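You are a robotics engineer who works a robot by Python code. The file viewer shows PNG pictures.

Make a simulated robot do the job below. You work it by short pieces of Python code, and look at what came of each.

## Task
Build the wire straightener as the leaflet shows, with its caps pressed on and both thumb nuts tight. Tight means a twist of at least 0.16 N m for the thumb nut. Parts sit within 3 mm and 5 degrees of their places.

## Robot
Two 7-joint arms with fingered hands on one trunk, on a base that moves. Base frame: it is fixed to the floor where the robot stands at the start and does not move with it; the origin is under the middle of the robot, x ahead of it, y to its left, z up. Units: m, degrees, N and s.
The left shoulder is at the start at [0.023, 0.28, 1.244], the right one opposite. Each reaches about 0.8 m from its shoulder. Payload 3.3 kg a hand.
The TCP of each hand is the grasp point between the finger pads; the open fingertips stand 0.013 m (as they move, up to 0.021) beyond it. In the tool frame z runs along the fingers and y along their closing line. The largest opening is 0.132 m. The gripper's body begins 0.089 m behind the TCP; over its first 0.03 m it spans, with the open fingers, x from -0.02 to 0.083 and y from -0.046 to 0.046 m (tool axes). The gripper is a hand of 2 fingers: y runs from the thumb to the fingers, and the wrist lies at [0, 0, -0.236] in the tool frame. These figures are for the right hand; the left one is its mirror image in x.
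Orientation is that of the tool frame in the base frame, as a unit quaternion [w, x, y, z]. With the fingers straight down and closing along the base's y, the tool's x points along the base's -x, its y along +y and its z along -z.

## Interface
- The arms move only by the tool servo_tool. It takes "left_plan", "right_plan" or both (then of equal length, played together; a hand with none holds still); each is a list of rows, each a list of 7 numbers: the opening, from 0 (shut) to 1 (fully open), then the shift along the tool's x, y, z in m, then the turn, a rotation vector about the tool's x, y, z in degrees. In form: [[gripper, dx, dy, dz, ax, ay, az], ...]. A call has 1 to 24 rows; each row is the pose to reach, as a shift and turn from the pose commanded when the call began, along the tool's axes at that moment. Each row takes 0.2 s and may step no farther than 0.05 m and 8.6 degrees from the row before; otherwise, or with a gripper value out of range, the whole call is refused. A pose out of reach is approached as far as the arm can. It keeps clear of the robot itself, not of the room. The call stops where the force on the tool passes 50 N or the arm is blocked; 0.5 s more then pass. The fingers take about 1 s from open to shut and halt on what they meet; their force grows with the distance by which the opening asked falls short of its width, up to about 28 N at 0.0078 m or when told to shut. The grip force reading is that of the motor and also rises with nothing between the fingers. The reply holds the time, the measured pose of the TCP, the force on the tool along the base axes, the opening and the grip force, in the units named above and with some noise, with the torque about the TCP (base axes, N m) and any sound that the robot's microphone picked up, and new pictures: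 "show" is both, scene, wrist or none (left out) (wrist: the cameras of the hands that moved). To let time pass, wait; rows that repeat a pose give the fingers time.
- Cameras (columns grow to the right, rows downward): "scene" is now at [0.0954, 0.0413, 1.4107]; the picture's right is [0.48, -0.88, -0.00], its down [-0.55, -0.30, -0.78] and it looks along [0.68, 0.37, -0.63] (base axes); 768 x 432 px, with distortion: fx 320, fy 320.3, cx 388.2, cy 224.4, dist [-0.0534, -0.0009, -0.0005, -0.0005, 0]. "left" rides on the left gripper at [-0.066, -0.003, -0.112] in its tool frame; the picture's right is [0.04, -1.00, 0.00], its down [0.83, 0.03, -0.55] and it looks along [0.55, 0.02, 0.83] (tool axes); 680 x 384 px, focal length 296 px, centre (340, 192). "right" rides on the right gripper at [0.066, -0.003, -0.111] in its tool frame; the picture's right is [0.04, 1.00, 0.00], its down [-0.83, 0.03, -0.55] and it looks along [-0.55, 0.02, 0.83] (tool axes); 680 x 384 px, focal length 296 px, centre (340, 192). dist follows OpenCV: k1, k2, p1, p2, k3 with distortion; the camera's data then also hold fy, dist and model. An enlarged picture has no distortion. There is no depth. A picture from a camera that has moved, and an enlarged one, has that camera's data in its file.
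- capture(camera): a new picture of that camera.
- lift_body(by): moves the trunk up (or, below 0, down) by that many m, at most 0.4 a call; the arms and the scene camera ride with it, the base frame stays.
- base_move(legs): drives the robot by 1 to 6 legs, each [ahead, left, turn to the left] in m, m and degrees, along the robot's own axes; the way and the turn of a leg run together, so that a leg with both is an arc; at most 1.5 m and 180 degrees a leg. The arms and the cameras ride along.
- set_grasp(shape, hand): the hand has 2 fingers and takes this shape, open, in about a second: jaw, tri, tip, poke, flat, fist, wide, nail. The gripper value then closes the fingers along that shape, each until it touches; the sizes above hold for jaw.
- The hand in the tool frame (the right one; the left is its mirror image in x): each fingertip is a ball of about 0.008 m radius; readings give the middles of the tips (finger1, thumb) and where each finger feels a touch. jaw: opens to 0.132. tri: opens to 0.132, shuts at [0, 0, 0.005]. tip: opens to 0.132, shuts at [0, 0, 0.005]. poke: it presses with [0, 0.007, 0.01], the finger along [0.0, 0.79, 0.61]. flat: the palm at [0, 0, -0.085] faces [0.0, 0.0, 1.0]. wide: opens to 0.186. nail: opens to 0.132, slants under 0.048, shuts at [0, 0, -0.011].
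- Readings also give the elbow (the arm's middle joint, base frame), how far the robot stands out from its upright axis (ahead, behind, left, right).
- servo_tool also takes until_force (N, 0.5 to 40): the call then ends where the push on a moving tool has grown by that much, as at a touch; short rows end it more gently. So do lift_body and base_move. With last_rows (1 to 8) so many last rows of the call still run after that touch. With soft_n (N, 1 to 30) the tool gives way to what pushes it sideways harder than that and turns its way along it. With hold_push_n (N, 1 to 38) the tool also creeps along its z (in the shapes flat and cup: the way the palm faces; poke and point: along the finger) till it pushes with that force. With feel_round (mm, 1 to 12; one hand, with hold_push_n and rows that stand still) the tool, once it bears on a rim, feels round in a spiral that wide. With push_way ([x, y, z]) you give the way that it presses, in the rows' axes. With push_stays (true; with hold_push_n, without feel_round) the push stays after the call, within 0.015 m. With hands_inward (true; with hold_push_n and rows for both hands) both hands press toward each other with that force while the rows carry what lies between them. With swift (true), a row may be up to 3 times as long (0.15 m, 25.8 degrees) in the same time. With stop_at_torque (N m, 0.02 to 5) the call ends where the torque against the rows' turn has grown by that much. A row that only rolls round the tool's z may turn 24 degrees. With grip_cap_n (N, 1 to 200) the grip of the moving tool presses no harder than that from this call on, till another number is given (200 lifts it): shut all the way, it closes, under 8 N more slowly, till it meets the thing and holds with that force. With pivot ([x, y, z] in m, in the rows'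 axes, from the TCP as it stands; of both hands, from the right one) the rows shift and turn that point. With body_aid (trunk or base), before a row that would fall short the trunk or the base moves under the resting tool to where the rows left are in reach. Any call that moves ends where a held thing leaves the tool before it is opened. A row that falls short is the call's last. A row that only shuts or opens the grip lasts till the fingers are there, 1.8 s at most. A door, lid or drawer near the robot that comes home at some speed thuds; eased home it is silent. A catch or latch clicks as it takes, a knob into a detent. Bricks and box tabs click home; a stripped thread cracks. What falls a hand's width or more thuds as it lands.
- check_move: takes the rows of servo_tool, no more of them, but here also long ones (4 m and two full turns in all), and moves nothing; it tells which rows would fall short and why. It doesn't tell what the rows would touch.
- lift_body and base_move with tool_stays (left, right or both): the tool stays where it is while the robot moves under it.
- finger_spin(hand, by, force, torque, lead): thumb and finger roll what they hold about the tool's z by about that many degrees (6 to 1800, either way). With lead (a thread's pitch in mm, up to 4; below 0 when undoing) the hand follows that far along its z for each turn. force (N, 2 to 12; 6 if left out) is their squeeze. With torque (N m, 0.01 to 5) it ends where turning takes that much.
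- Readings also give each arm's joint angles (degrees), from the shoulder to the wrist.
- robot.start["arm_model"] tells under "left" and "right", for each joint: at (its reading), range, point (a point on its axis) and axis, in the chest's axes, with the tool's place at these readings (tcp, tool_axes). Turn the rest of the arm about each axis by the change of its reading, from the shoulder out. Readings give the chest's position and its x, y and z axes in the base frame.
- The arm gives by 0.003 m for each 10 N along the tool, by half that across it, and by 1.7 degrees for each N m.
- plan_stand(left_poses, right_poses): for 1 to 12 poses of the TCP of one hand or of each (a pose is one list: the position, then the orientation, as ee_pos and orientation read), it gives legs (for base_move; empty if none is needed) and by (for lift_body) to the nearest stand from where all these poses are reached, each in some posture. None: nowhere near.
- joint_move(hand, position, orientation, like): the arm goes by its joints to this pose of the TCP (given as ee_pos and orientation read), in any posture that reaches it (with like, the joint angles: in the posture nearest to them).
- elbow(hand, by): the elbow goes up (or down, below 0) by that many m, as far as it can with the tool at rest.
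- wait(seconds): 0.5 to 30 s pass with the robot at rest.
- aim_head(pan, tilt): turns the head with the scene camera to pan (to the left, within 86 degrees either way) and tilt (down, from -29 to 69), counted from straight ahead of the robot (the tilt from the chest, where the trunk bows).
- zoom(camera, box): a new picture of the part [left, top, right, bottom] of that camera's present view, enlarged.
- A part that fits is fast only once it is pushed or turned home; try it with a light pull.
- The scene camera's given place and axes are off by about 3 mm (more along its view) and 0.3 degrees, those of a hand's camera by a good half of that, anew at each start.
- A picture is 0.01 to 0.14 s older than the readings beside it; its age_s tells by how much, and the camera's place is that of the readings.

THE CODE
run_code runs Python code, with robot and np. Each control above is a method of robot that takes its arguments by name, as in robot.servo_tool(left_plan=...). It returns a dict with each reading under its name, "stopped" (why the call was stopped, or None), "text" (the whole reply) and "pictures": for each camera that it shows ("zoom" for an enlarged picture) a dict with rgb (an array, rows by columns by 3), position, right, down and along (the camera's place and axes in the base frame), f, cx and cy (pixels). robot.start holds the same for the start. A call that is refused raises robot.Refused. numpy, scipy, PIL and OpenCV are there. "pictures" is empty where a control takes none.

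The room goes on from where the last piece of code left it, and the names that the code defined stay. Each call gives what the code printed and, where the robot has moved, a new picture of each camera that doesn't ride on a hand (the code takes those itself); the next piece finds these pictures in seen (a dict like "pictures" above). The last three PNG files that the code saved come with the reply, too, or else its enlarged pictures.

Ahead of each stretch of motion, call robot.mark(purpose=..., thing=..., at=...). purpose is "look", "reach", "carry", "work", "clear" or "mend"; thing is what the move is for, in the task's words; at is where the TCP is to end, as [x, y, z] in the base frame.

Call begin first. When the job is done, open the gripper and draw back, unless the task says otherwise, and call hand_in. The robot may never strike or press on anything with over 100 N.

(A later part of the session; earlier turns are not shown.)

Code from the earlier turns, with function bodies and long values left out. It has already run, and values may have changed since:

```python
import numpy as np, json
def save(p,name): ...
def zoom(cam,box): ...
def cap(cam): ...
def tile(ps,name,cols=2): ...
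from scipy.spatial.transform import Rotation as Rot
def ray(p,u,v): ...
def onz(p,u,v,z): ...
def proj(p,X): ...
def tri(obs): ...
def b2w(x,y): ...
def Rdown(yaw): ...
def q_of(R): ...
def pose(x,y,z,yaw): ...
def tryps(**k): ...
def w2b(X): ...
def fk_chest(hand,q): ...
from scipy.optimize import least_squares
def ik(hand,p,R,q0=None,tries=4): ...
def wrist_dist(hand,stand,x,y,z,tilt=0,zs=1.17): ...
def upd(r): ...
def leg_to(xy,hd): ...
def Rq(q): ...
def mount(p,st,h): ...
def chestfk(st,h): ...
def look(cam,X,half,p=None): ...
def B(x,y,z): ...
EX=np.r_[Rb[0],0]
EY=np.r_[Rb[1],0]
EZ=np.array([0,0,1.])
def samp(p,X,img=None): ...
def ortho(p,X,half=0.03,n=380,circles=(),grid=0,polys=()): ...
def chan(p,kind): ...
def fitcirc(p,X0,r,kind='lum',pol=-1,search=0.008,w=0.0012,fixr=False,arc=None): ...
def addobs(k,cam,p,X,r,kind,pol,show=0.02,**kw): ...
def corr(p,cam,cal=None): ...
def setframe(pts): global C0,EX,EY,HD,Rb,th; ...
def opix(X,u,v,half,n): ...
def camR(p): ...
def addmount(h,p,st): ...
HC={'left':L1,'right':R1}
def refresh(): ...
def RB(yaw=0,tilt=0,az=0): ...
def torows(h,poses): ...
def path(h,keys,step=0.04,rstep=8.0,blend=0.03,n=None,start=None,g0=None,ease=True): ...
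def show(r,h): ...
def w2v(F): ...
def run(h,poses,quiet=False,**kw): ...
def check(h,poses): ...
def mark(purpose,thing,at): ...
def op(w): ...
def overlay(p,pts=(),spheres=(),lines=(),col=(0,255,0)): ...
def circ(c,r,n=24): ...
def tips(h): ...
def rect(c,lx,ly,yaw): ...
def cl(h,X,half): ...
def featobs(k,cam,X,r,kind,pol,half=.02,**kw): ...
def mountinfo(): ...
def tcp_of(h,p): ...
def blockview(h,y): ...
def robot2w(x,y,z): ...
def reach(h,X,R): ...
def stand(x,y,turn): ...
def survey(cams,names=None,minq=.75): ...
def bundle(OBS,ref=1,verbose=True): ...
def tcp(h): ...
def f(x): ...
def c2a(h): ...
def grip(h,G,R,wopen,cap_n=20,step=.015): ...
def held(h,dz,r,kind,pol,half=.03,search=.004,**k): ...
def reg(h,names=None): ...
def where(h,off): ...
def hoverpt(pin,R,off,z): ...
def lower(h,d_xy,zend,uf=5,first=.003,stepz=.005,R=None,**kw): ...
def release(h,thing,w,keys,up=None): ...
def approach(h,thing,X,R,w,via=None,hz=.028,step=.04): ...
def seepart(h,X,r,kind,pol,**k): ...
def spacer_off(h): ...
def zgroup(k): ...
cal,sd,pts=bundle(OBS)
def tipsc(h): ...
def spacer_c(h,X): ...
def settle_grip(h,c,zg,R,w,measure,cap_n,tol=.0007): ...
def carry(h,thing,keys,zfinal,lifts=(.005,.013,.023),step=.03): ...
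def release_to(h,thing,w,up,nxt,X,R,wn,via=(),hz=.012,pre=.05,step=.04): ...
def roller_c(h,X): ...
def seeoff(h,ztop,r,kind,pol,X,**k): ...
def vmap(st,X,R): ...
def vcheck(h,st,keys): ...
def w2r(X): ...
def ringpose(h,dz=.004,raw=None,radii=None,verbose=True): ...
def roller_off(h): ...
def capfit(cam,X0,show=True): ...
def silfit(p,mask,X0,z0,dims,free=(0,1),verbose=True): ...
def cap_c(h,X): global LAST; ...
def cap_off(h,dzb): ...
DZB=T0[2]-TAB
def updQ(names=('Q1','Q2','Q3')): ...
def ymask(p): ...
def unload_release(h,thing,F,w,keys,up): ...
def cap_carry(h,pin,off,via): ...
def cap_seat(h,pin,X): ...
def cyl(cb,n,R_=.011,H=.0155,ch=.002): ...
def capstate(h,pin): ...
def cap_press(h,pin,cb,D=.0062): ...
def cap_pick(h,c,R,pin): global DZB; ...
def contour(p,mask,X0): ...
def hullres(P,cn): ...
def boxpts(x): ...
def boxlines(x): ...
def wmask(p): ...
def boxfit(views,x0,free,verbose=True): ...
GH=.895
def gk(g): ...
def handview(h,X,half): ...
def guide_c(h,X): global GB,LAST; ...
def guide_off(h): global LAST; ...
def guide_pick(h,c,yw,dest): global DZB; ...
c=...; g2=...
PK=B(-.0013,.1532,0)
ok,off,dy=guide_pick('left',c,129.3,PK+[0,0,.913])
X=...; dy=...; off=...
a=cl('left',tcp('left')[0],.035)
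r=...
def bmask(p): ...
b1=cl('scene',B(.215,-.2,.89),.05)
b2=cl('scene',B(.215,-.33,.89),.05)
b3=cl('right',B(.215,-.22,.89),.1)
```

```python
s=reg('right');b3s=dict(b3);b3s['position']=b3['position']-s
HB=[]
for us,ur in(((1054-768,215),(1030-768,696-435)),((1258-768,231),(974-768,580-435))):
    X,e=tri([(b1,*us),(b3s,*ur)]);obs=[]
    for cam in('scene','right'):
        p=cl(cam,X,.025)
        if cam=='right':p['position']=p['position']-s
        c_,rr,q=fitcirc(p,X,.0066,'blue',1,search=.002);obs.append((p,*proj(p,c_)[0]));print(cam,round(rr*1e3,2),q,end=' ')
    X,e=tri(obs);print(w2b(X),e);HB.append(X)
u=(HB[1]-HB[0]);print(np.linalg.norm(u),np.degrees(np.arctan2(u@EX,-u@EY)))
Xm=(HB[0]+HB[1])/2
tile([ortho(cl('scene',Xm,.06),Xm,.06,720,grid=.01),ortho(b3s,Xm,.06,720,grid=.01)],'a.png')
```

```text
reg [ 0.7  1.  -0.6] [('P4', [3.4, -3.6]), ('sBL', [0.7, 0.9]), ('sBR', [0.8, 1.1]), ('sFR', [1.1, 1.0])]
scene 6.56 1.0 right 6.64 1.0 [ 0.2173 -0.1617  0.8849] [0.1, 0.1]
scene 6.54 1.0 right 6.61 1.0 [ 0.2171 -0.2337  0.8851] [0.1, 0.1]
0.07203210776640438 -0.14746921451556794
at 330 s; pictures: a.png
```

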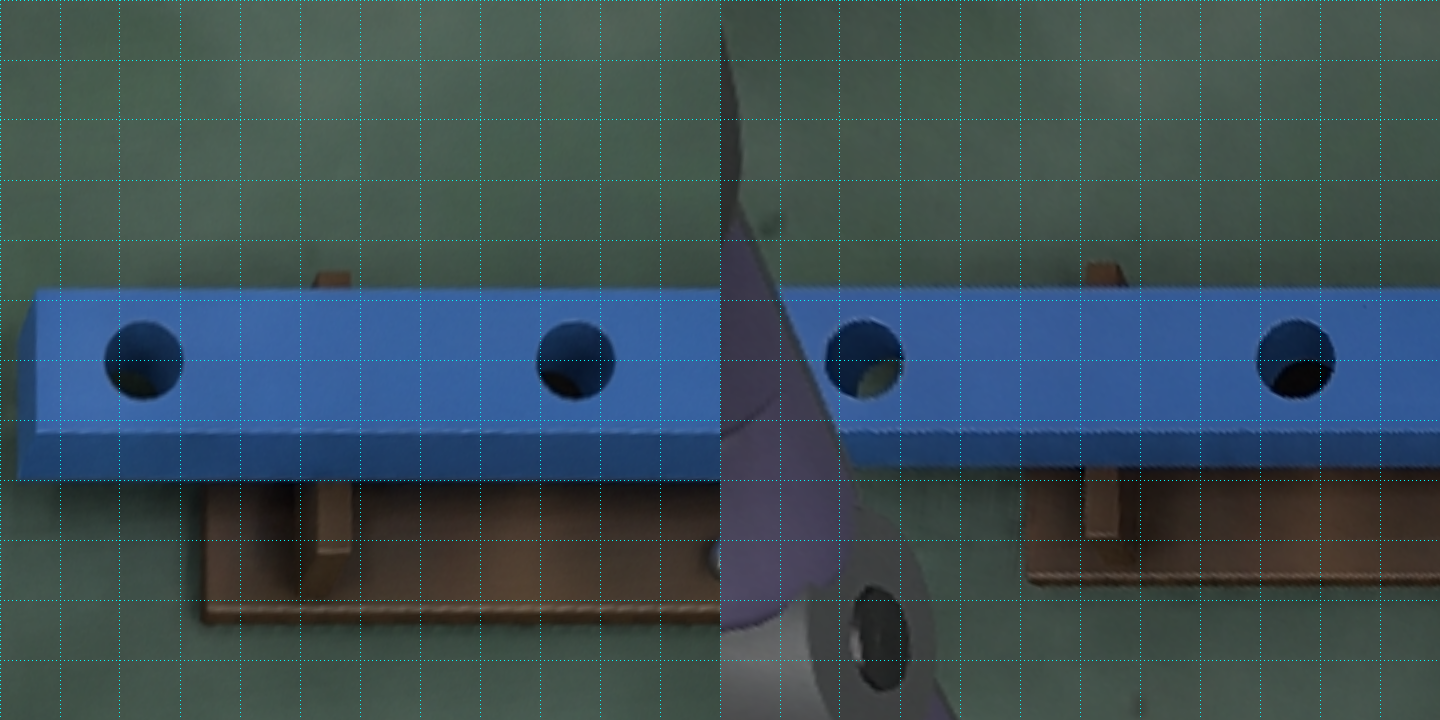

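```python
BC=HB[1]+u/np.linalg.norm(u)*.036;ZB=.885;print(w2b(BC))
r=approach('right','bar',BC,RB(89.9),.046,via=[(B(.18,-.26,.965),RB(90),op(.046))],hz=.014)
def bar_holes(h,Xs,s):
    out=[];ims=[]
    for X in Xs:
        uv=proj(HC[h],X)[0]
        if not(15<uv[0]<665 and 15<uv[1]<369): out.append(None);continue
        p=corr(look(h,X-s,.02,HC[h]),h);p['position']=p['position']+s
        c_,rr,q=fitcirc(p,X,.0066,'blue',0,search=.005);print('hole',w2b(c_),round(rr*1e3,2),round(q,2));out.append(c_ if q>.6 else None);ims.append(ortho(p,c_,.015,190,circles=[(c_,rr)]))
    return out,ims
def bar_c(h,X):
    global LAST,BYAW
    hs,ims=bar_holes(h,[np.r_[X[:2],ZB]+d*EY for d in(.036,-.036)],c2a(h));LAST=np.hstack(ims)
    c=(hs[0]+hs[1])/2;v=hs[0]-hs[1];BYAW=np.degrees(np.arctan2(-v@EX,v@EY));T,R=tcp(h)
    print('bar middle from TCP',(R.inv().apply(c-T)*1e3).round(1),'pitch',round(np.linalg.norm(v)*1e3,2),'yaw',round(BYAW,2));return c
if r:
    c=bar_c('right',BC);tile([HC['right'],LAST],'a.png')
```

```text
[ 0.217  -0.2697  0.8853]
right t 332.1 tcp [ 0.2181 -0.2697  0.9   ] yaw 89.9 lean [0.1 0.2] F [ 0.4  0.4 -0.6] M [-0.01  0.01  0.02] open 0.0452 gf 0.1 stop: None
    right joints allow a turn about the tool's z of: [260.0, -130.0]
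hole [ 0.2188 -0.2338  0.885 ] 6.6 1.0
hole [ 0.2188 -0.3053  0.885 ] 6.56 1.0
bar middle from TCP [-0.  -0.7 15. ] pitch 71.49 yaw -0.06
at 332 s; pictures: scene, a.png
```

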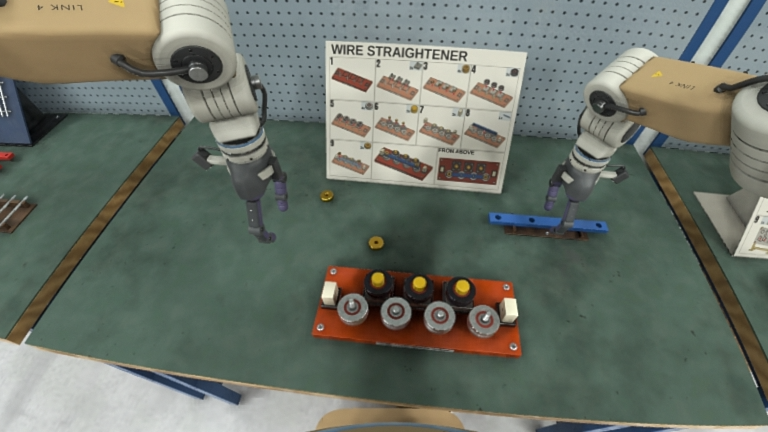

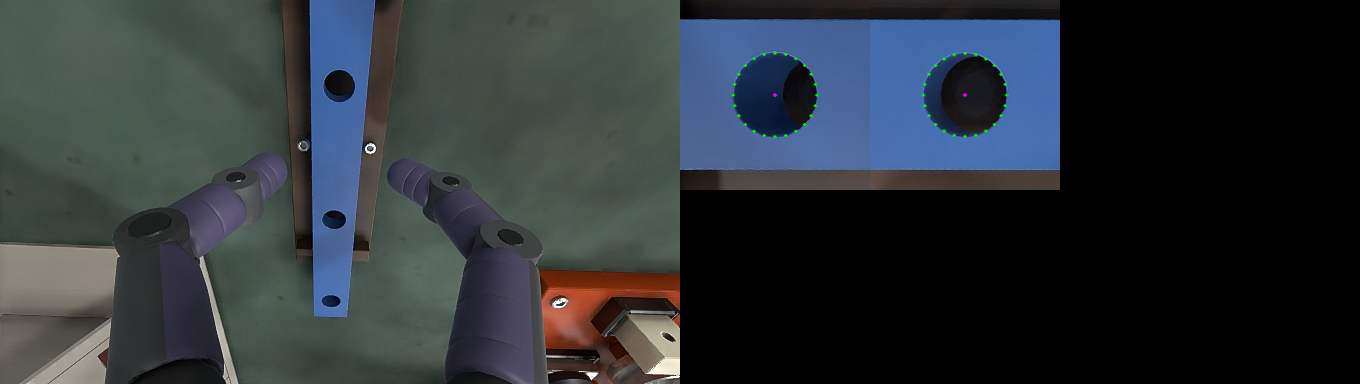

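```python
def bar_rel(h,dz,verbose=True):
    """bar top's middle in tool axes, its yaw and pitch, from three holes"""
    global LAST
    T,R=tcp_of(h,HC[h]);ds=(-.108,-.036,.036);obs=[];ims=[]
    for d in ds:
        X=T+R.apply([d+BARP[0][0]*0,0,-dz+d*BARP[1]]);p=corr(look(h,X,.02,HC[h]),h)
        c_,rr,q=fitcirc(p,X,.0066,'blue',0,search=.006);ims.append(ortho(p,c_,.015,190,circles=[(c_,rr)]))
        if q>.55: obs.append((d,p,proj(p,c_)[0],rr,np.linalg.norm(c_-p['position'])))
    def f(x):
        a=np.array([1,x[3],x[4]]);a/=np.linalg.norm(a);res=[]
        for d,p,uv,rr,L in obs:
            X=T+R.apply(x[:3]+d*a);o,v=ray(p,*uv);res+=list(np.cross(X-o,v)/.0001)+[(rr*np.linalg.norm(X-o)/L-.0066)/.0002]
        return np.r_[res,x[4]/.05]
    s=least_squares(f,[0,0,-dz,0,0],x_scale=[1e-3]*3+[.01]*2);x=s.x;LAST=np.hstack(ims)
    if verbose: print('bar at',(x[:3]*1e3).round(1),'yaw %.2f pitch %.2f'%tuple(np.degrees(x[3:])),'n',len(obs),'res',np.abs(s.fun).max().round(1))
    return x[:3],x[3],x[4]
BARP=[np.zeros(3),0.]
def bar_c2(h,X):
    T,R=tcp(h);o,yw,pt=bar_rel(h,ZB-T[2]);return T+R.apply(o)
o,yw,pt=bar_rel('right',-.015);T,R=tcp('right')
G=T+R.apply(o);r=run('right',path('right',[(G,R,op(.036))],step=.012),quiet=True)
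o,yw,pt=bar_rel('right',0);T,R=tcp('right');ps=[];G=T
if abs(o[0])>.0005 or abs(o[1])>.0015 or abs(o[2])>.0007: G=T+R.apply(o);ps.append((G,R,op(.032)))
r=run('right',ps+[(G,R,0)],grip_cap_n=9);print(r['right_fingertips'])
o,yw,pt=bar_rel('right',0);a=cl('right',tcp('right')[0],.04)
mark('carry','bar',B(-.026,0,.93))
T,R=tcp('right');r=run('right',[(T+[0,0,d],R,0) for d in(.002,.006,.011)])
o,yw,pt=bar_rel('right',0);tile([a,HC['right'],LAST],'a.png')
```

```text
bar at [-0.5 -0.6 16. ] yaw -0.05 pitch -0.12 n 3 res 0.3
bar at [-0.6 -0.8 -0.7] yaw -0.09 pitch -0.10 n 3 res 0.3
right t 334.7 tcp [ 0.2194 -0.2686  0.8838] yaw 89.9 lean [0.2 0.1] F [ 0.2 -0.2 -0.1] M [0.01 0.01 0.01] open 0.0214 gf 8.8 stop: None
    right_touch: [[-0.0001, 0.0116, 0.0049], [0.0005, -0.0121, 0.0036]] | right joints allow a turn about the tool's z of: [250.0, -130.0]
[[-0.0001, 0.017, 0.0047], [-0.0002, -0.0189, 0.0039]]
bar at [ 0.5 -0.4 -0.9] yaw 0.05 pitch -0.10 n 3 res 0.3
right t 335.7 tcp [ 0.2187 -0.2678  0.8956] yaw 89.9 lean [0.1 0.3] F [ 0.  -0.8 -1.2] M [ 0.03 -0.03 -0.02] open 0.021 gf 8.7 stop: None
    right_touch: [[0.0004, 0.0118, 0.0052], [0.0, -0.0122, 0.0039]] | right joints allow a turn about the tool's z of: [250.0, -130.0]
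bar at [ 0.6 -0.5 -0.6] yaw 0.01 pitch 0.66 n 3 res 0.5
at 336 s; pictures: scene, a.png
```

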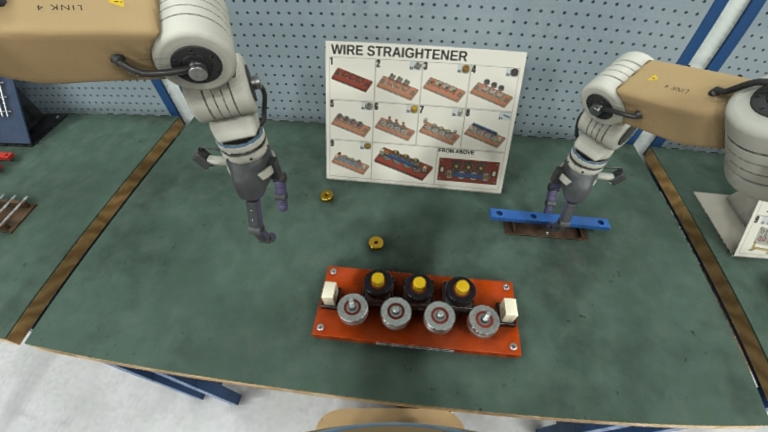

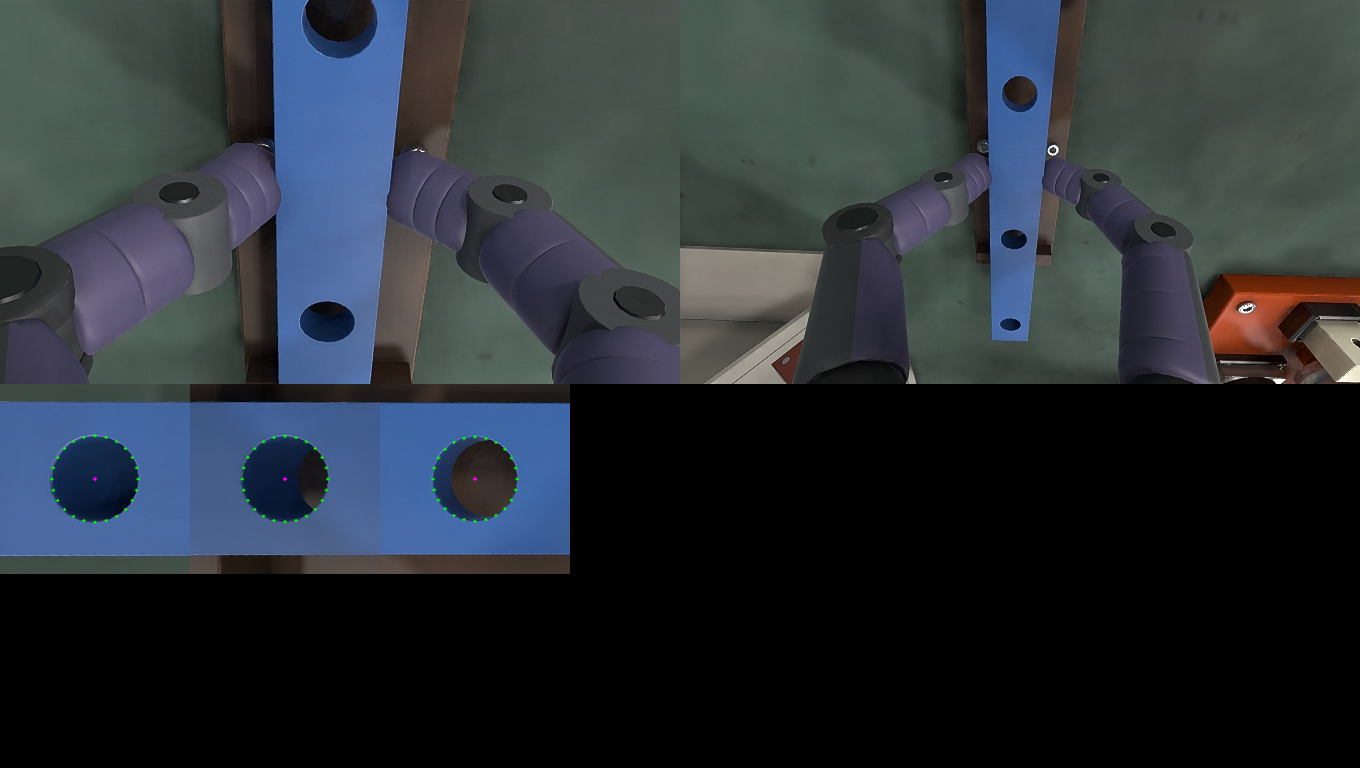

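```python
T,R=tcp_of('right',HC['right']);p=cl('right',T,.04)
def tool_pt(p,u,v,x):
    o,d=ray(p,u,v);o=R.inv().apply(o-T);d=R.inv().apply(d);return (o+d*(x-o[0])/d[0])*1e3
for x in(.008,.0095):
    print(x,'centre',tool_pt(p,179,193,x).round(1),'edge',tool_pt(p,227,197,x).round(1),'low',tool_pt(p,185,171,x).round(1),'| back end',tool_pt(p,200,293,-x).round(1))
ps=cl('scene',T,.035)
tile([p,ps],'a.png')
```

```text
0.008 centre [  8.  -28.8 -14.6] edge [  8.  -19.9 -15.5] low [  8.  -29.5  -6.3] | back end [ -8.  -24.6 -23.8]
0.0095 centre [  9.5 -28.1 -17.1] edge [  9.5 -19.4 -17.9] low [  9.5 -28.8  -9. ] | back end [ -9.5 -25.  -22.1]
at 336 s; pictures: a.png
```

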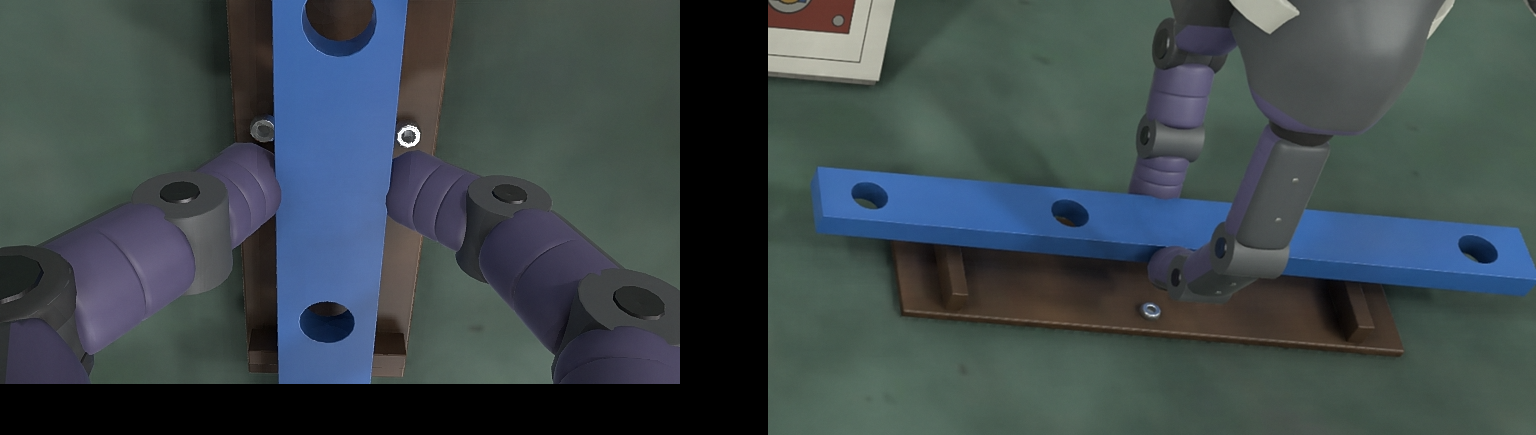

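```python
PC=(pts['P2']+pts['P3'])/2
Rn=RB(90);H=np.r_[(PC-Rn.apply(o))[:2],.96]
T,R=tcp('right')
ps=[(T+[0,0,.005],R,0)]+path('right',[(B(.195,-.235,.935),None,0),(H+.04*EX-.03*EY+[0,0,.012],Rn,0),(H,None,0)],step=.024,start=(T+[0,0,.005],R))
c_=check('right',ps)
if 'every row' in c_['text']:
    r=run('right',ps)
    if not r['stopped']:
        BARP[1]=pt;o,yw,pt=bar_rel('right',0);s=reg('right');T,R=tcp_of('right',HC['right'])
        for d,k in zip((-.108,-.036,.036,.108),('P1','P2','P3','P4')):
            X=T+R.apply(o+d*np.array([1,yw,pt]))-s;print(k,(w2v(X-pts[k])*1e3).round(1))
    tile([HC['right'],cl('scene',PC,.08),LAST],'a.png')
```

```text
18 rows: every row is in reach
right fingertips at the last pose, as now bent (base frame): [[0.456, 0.297, 0.954], [0.481, 0.321, 0.955]]
right t 340.3 tcp [-0.0278  0.0008  0.9596] yaw 89.9 lean [-0.  -0.1] F [ 1.   0.3 -1.2] M [-0.01 -0.04  0.  ] open 0.0209 gf 9.2 stop: None
    right_touch: [[0.0006, 0.012, 0.0049], [0.0001, -0.0122, 0.0041]] | right joints allow a turn about the tool's z of: [150.0, -200.0]
bar at [ 0.4 -0.6 -0.4] yaw 0.05 pitch 1.00 n 3 res 0.6
reg [-0.4  0.7  1.3] [('sBL', [0.3, 2.6])]
P1 [-0.5 -0.2 18.8]
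P2 [-0.8 -0.2 34.7]
P3 [-0.8 -0.2 33.6]
P4 [-1.  -0.2 15.4]
at 340 s; pictures: scene, a.png
```

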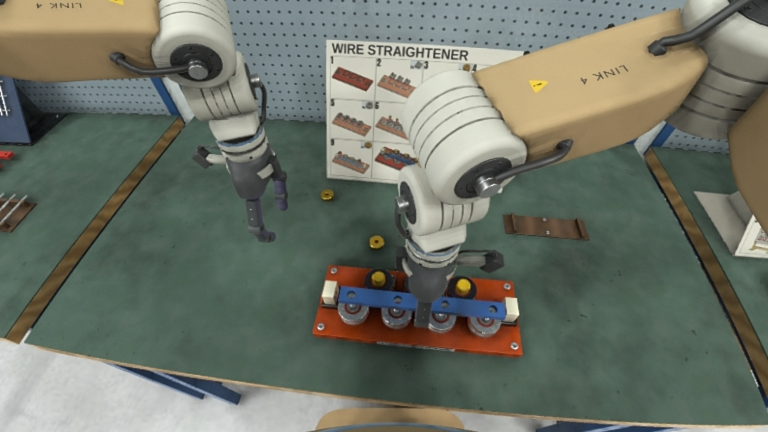

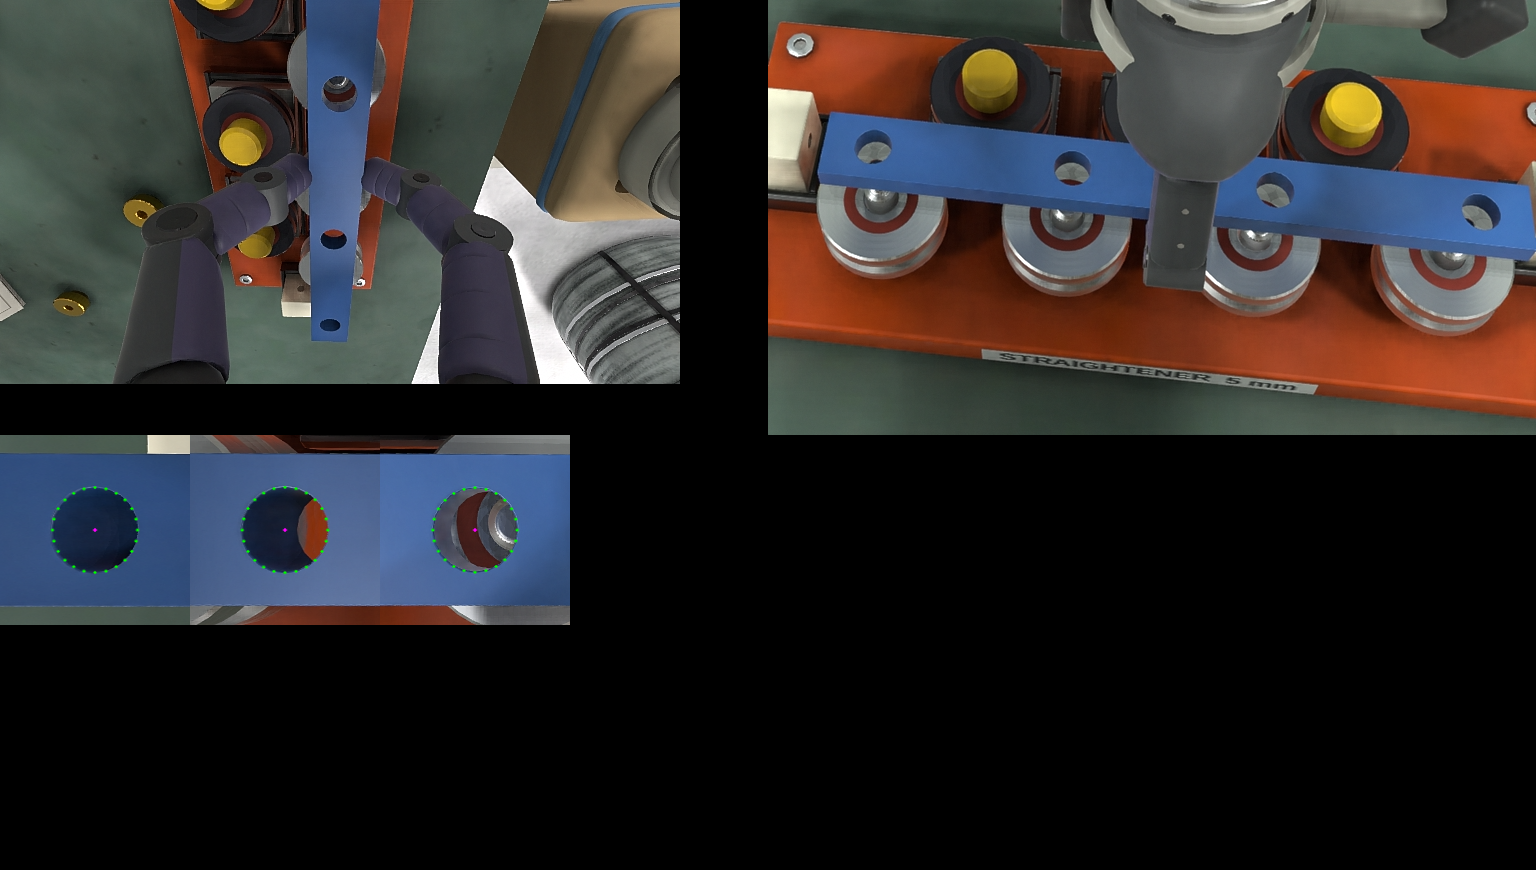

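```python
from PIL import Image
a=cap('right'); s=cap('scene')
Image.fromarray(a['rgb']).resize((1360,768),Image.LANCZOS).save('a.png')
z=look('scene',B(0,0,.92),.17,None)
Image.fromarray(z['rgb']).save('b.png')
```

```text
at 340 s; pictures: a.png, b.png
```

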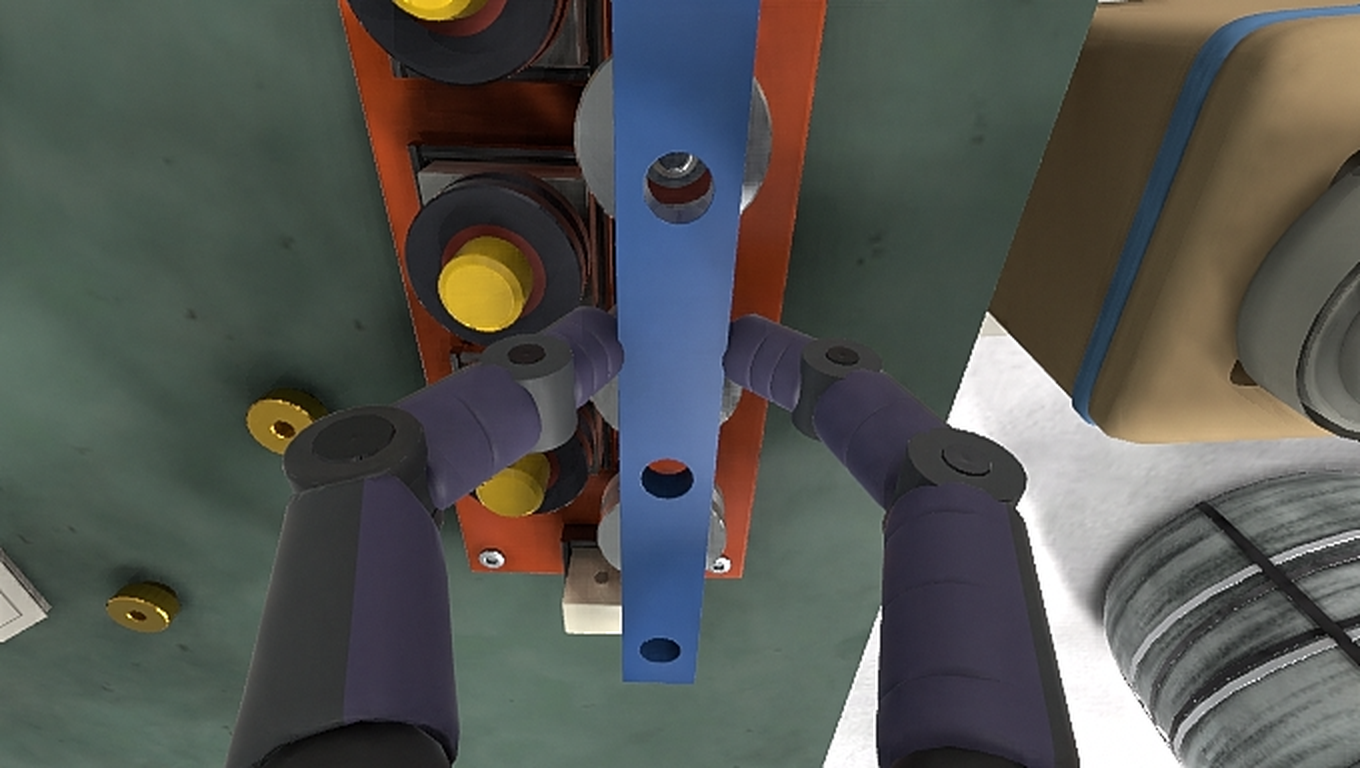

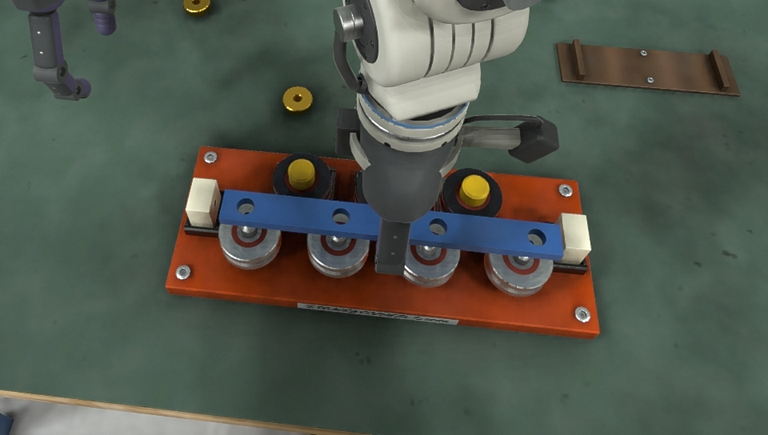

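```python
h='right'
for k in range(3):
    refresh()
    o,yw,pt=bar_rel(h,DZB)
    T,R=tcp_of(h,HC[h]);g=reg(h)
    a=np.array([1,yw,pt]);a/=np.linalg.norm(a)
    out=[]
    for d in (-.108,-.036,.036,.108):
        X=T+R.apply(o+d*a)-g
        k_=min(('P1','P2','P3','P4'),key=lambda n:np.linalg.norm((pts[n]-X)[:2]))
        out.append((k_,(w2v(X-pts[k_])[:2]*1e3).round(1).tolist(),round(X[2],4)))
    print(out)
print({k:w2b(pts[k]).round(4) for k in('P1','P2','P3','P4')})
```

```text
bar at [  0.    0.  -36.1] yaw 0.00 pitch 0.00 n 0 res 0.0
reg [-0.4  0.7  1.3] [('sBL', [0.3, 2.6])]
[('P1', [-1.2, 0.3], np.float64(0.9943)), ('P2', [-1.4, 0.3], np.float64(0.9944)), ('P3', [-1.4, 0.3], np.float64(0.9945)), ('P4', [-1.5, 0.3], np.float64(0.9947))]
bar at [  0.    0.  -36.1] yaw 0.00 pitch 0.00 n 0 res 0.0
reg [-0.4  0.7  1.3] [('sBL', [0.3, 2.6])]
[('P1', [-1.2, 0.3], np.float64(0.9943)), ('P2', [-1.4, 0.3], np.float64(0.9944)), ('P3', [-1.4, 0.3], np.float64(0.9945)), ('P4', [-1.5, 0.3], np.float64(0.9946))]
bar at [  0.    0.  -36.1] yaw 0.00 pitch 0.00 n 0 res 0.0
reg [-0.4  0.7  1.3] [('sBL', [0.3, 2.6])]
[('P1', [-1.2, 0.3], np.float64(0.9943)), ('P2', [-1.4, 0.3], np.float64(0.9944)), ('P3', [-1.4, 0.3], np.float64(0.9945)), ('P4', [-1.5, 0.3], np.float64(0.9946))]
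{'P1': array([-0.0265,  0.108 ,  0.9416]), 'P2': array([-0.0264,  0.036 ,  0.9245]), 'P3': array([-0.0265, -0.036 ,  0.9245]), 'P4': array([-0.0265, -0.108 ,  0.9416])}
at 340 s; pictures: 1842_zoom.png, 1843_zoom.png, 1844_zoom.png
```

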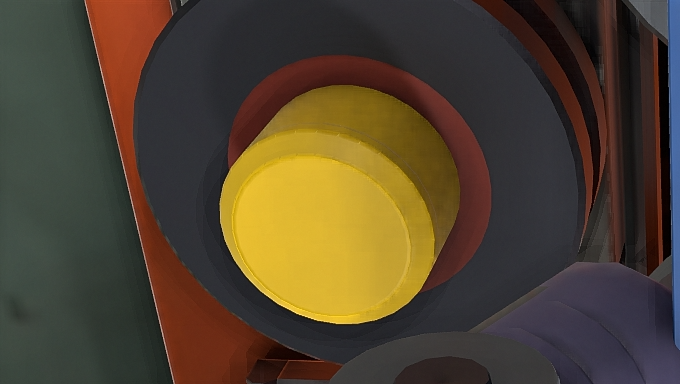

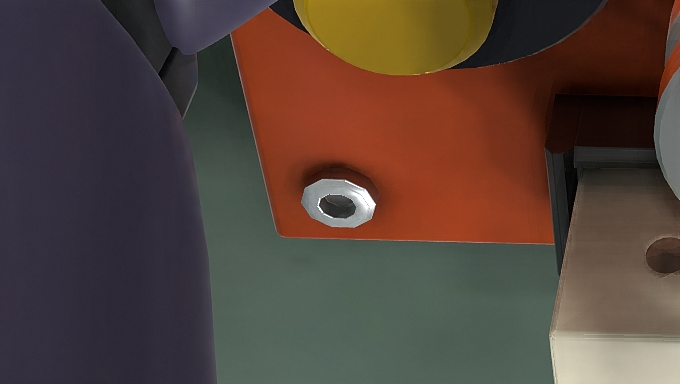

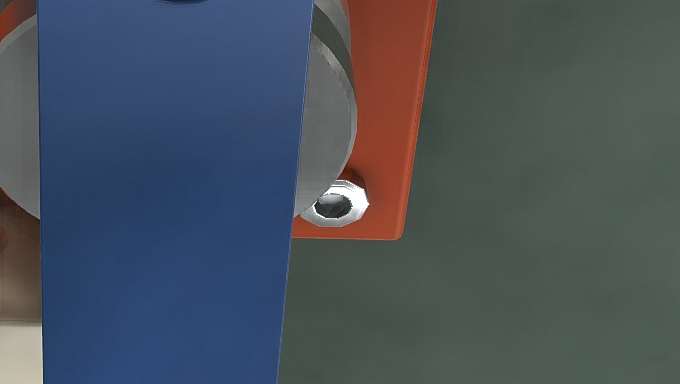

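```python
h='right'
o,yw,pt=bar_rel(h,.0004)
T,R=tcp_of(h,HC[h]);g=reg(h)
a=np.array([1,yw,pt]);a/=np.linalg.norm(a)
ims=[]
for d in (-.108,-.036,.036,.108):
    X=T+R.apply(o+d*a)-g
    k_=min(('P1','P2','P3','P4'),key=lambda n:np.linalg.norm((pts[n]-X)[:2]))
    p=cl('scene',X,.02);c_,rr,q=fitcirc(p,X,.0066,'blue',0,search=.004)
    ims.append(ortho(p,c_,.03,380,circles=[(c_,rr)]))
    print(k_,'hand',(w2v(X-pts[k_])[:2]*1e3).round(1),round(X[2],4),'scene',(w2v(c_-pts[k_])[:2]*1e3).round(1),round(rr*1e3,2),round(q,2))
tile(ims,'a.png',4)
```

```text
bar at [ 0.4 -0.6 -0.4] yaw 0.05 pitch 1.00 n 3 res 0.6
reg [-0.4  0.7  1.3] [('sBL', [0.3, 2.6])]
P1 hand [-0.5 -0.2] 0.9604 scene [-0.5 -0.8] 6.62 0.96
P2 hand [-0.8 -0.2] 0.9592 scene [-0.8 -0.9] 6.57 0.99
P3 hand [-0.8 -0.2] 0.9581 scene [-0.8 -1. ] 6.61 0.97
P4 hand [-1.  -0.2] 0.957 scene [-1.1 -1.3] 6.59 1.0
at 340 s; pictures: a.png
```

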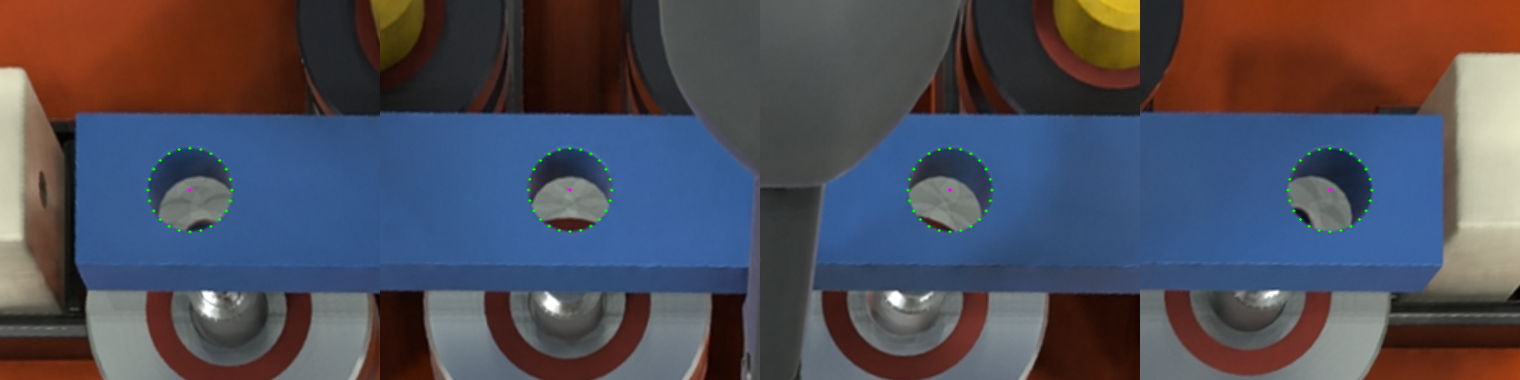

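```python
h='right'
T,R=tcp(h)
Rn=Rot.from_rotvec(np.radians(.15)*EZ)*Rot.from_rotvec(np.radians(-.9)*EX)*R
d=.0008*EX+.0006*EY
mark('carry','bar',np.r_[(T+d)[:2],.9275])
r=lower(h,d,.9275,uf=5,first=.003,stepz=.005,R=Rn)
a=cap('right')
z=look('scene',B(0,0,.92),.17,None)
Image.fromarray(a['rgb']).resize((1360,768),Image.LANCZOS).save('a.png');Image.fromarray(z['rgb']).save('b.png')
```

```text
right t 342.1 tcp [-0.0255  0.0008  0.927 ] yaw 90.4 lean [-0.1 -1.3] F [-0.6  1.  -0.9] M [-0.01 -0.    0.  ] open 0.0209 gf 9.2 stop: None
    right_touch: [[-0.0007, 0.0118, 0.0055], [0.0007, -0.0122, 0.0039]] | right joints allow a turn about the tool's z of: [150.0, -180.0]
at 342 s; pictures: scene, a.png, b.png
```

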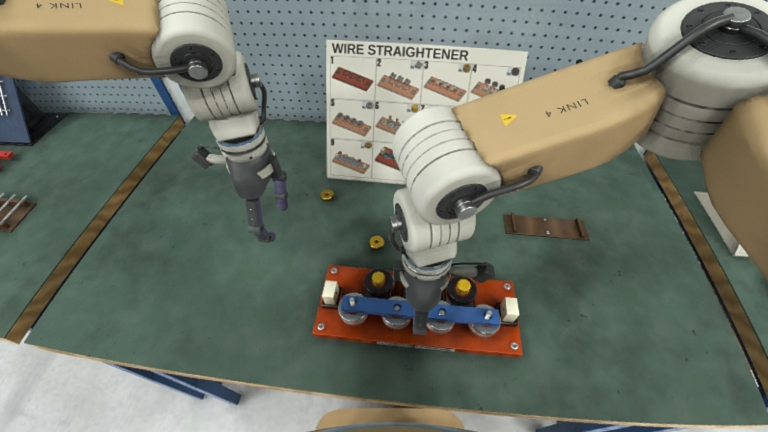

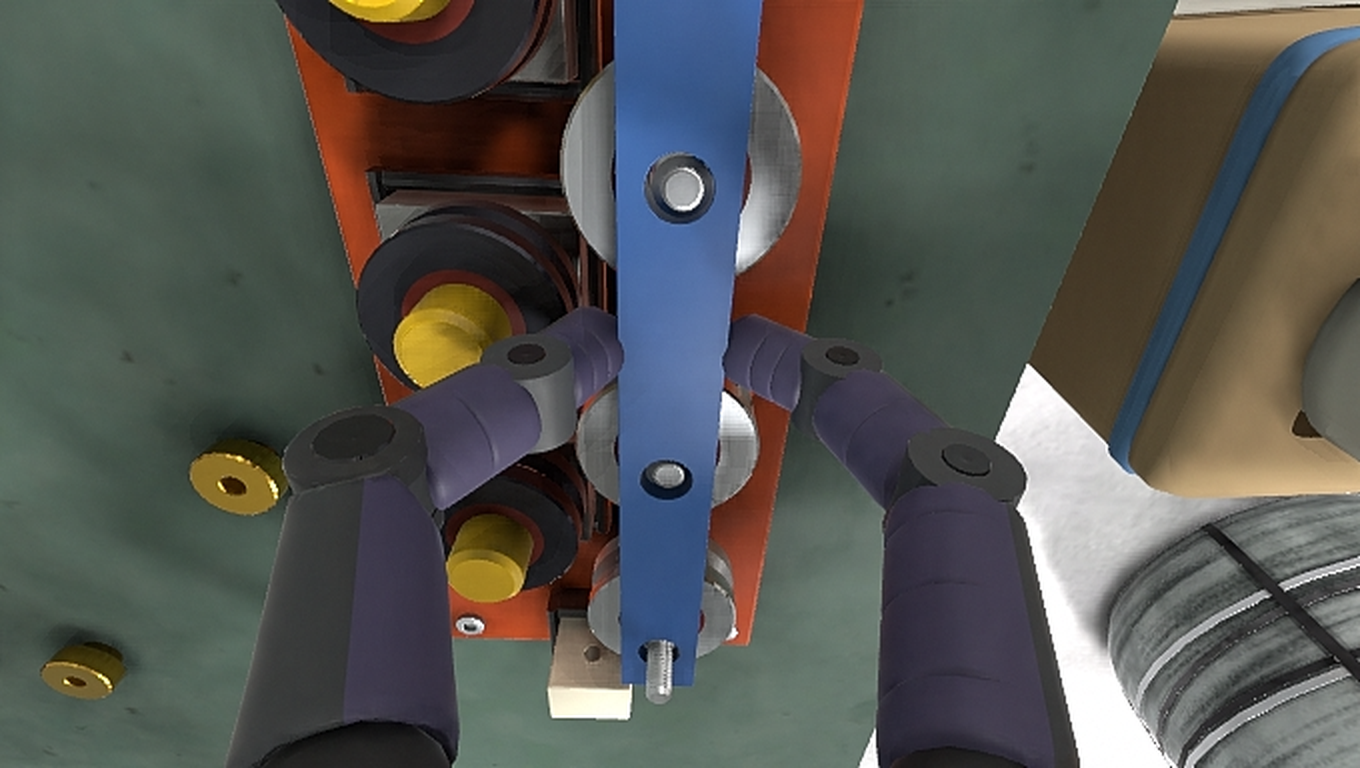

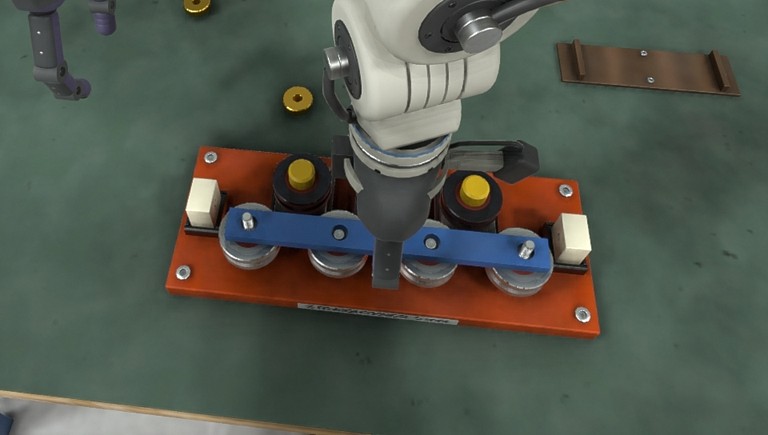

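```python
h='right'
r=release(h,'bar',.030,[(B(.02,-.12,1.0),RB(90),op(.04)),(B(.07,-.26,1.0),RB(90),op(.05))],up=.98)
z=look('scene',B(0,0,.92),.17,None)
Image.fromarray(z['rgb']).resize((1536,870),Image.LANCZOS).save('b.png')
ims=[]
for k_ in ('P1','P2','P3','P4'):
    X=np.r_[pts[k_][:2],.925]
    p=cl('scene',X,.02);c_,rr,q=fitcirc(p,X,.0066,'blue',0,search=.004)
    ims.append(ortho(p,c_,.03,380,circles=[(c_,rr)]))
    print(k_,'scene',(w2v(c_-pts[k_])[:2]*1e3).round(1),round(rr*1e3,2),round(q,2))
tile(ims,'a.png',4)
```

```text
right t 345.5 tcp [ 0.0689 -0.2633  1.0003] yaw 89.9 lean [0.1 0.2] F [ 0.1  0.  -0.9] M [-0.    0.07  0.  ] open 0.049 gf 0.1 stop: None
    right joints allow a turn about the tool's z of: [190.0, -160.0]
P1 scene [-0.1 -0.4] 6.66 0.58
P2 scene [-0.1 -0.4] 6.6 0.89
P3 scene [ 0.1 -0.3] 6.61 0.85
P4 scene [ 0.2 -0.3] 6.64 0.65
at 346 s; pictures: scene, b.png, a.png
```

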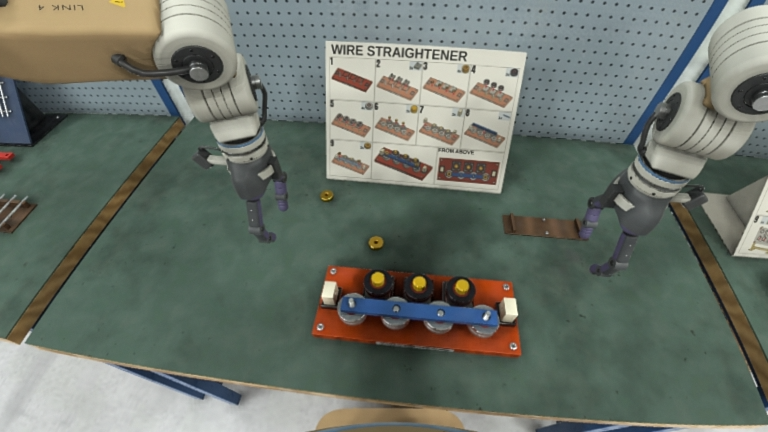

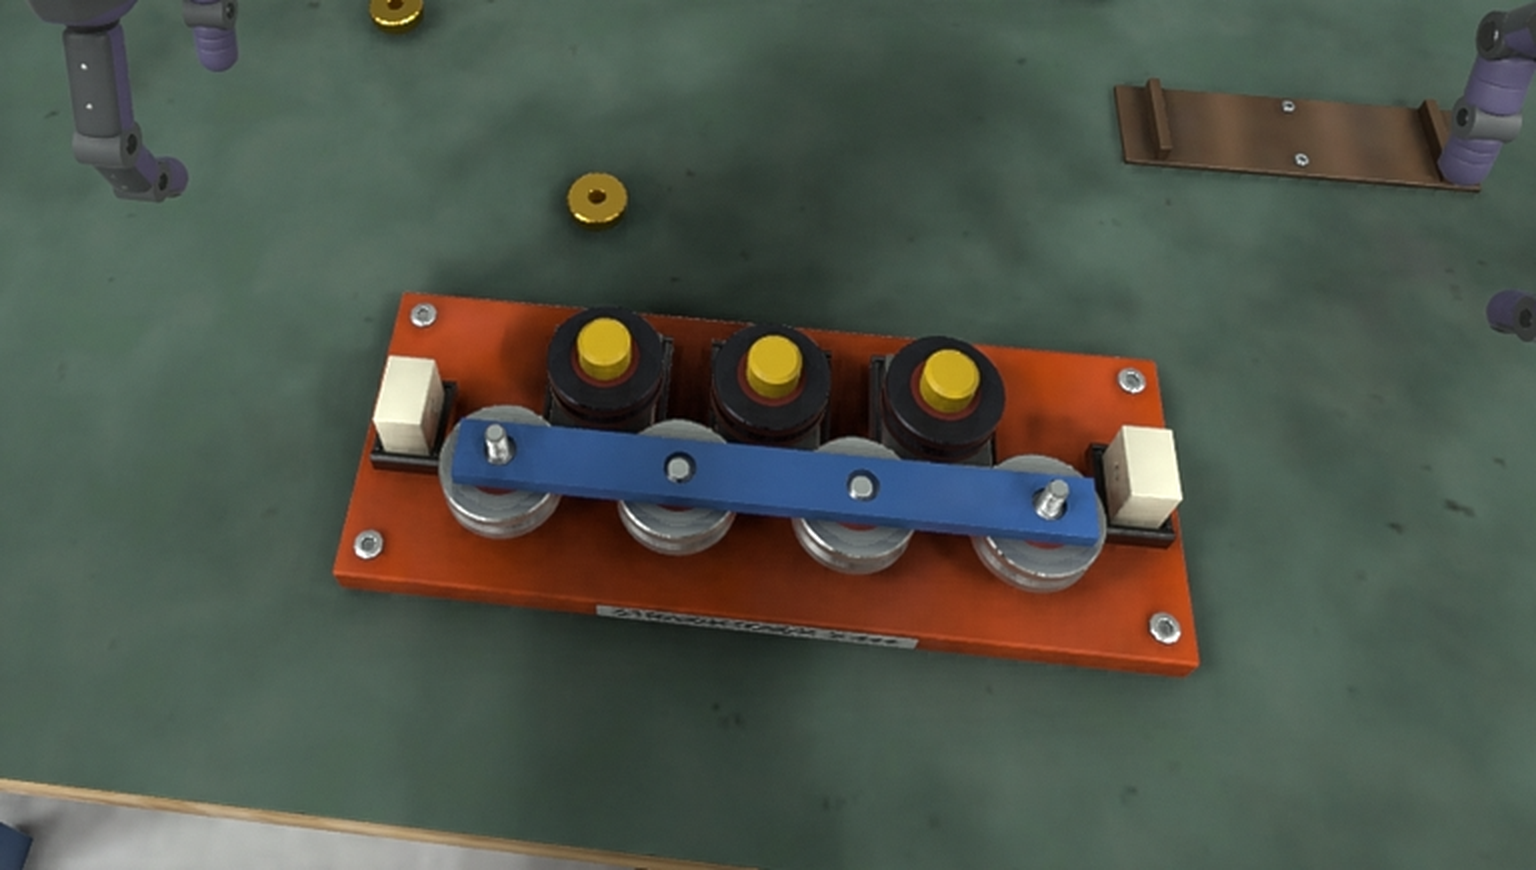

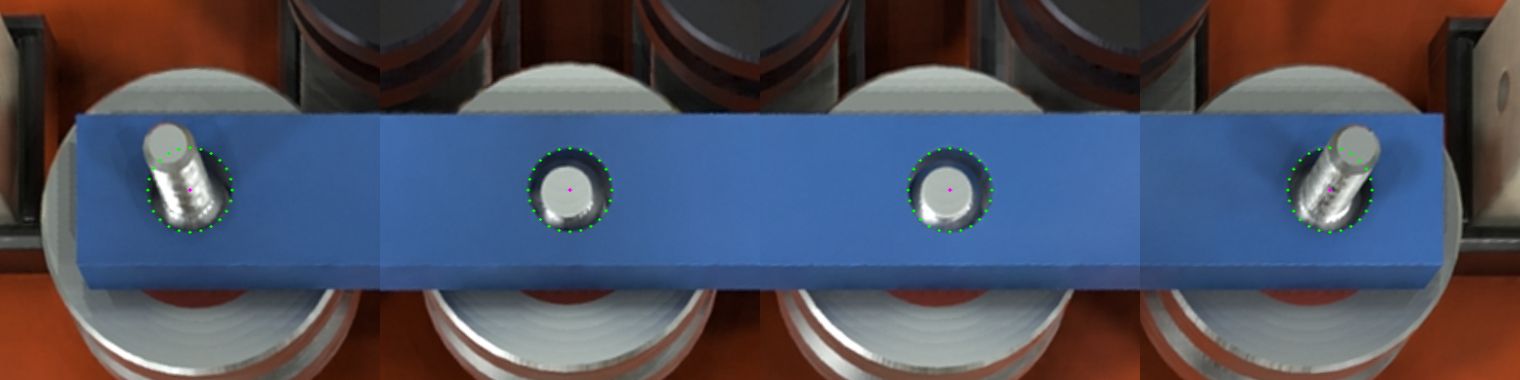

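```python
z1=zoom('scene',[322,132,422,188]);z2=zoom('scene',[410,138,510,194])
n1=B(.255,.2225,.872);n2=B(.1355,.0895,.872)
ims=[z1,z2,cl('scene',n1,.02),cl('scene',n2,.02)]
tile(ims,'a.png',2)
refresh()
ims=[]
for h in('left','right'):
    for n in(n1,n2):
        uv=proj(HC[h],n)[0];print(h,uv)
        if 0<uv[0]<680 and 0<uv[1]<384: ims.append(cl(h,n,.02))
ims+= [HC['left'],HC['right']]
tile(ims,'b.png',2)
```

```text
left [555.9967 121.4168]
left [398.9851 245.4687]
right [218.8989 381.3354]
right [284.6261 339.1868]
at 346 s; pictures: a.png, b.png
```

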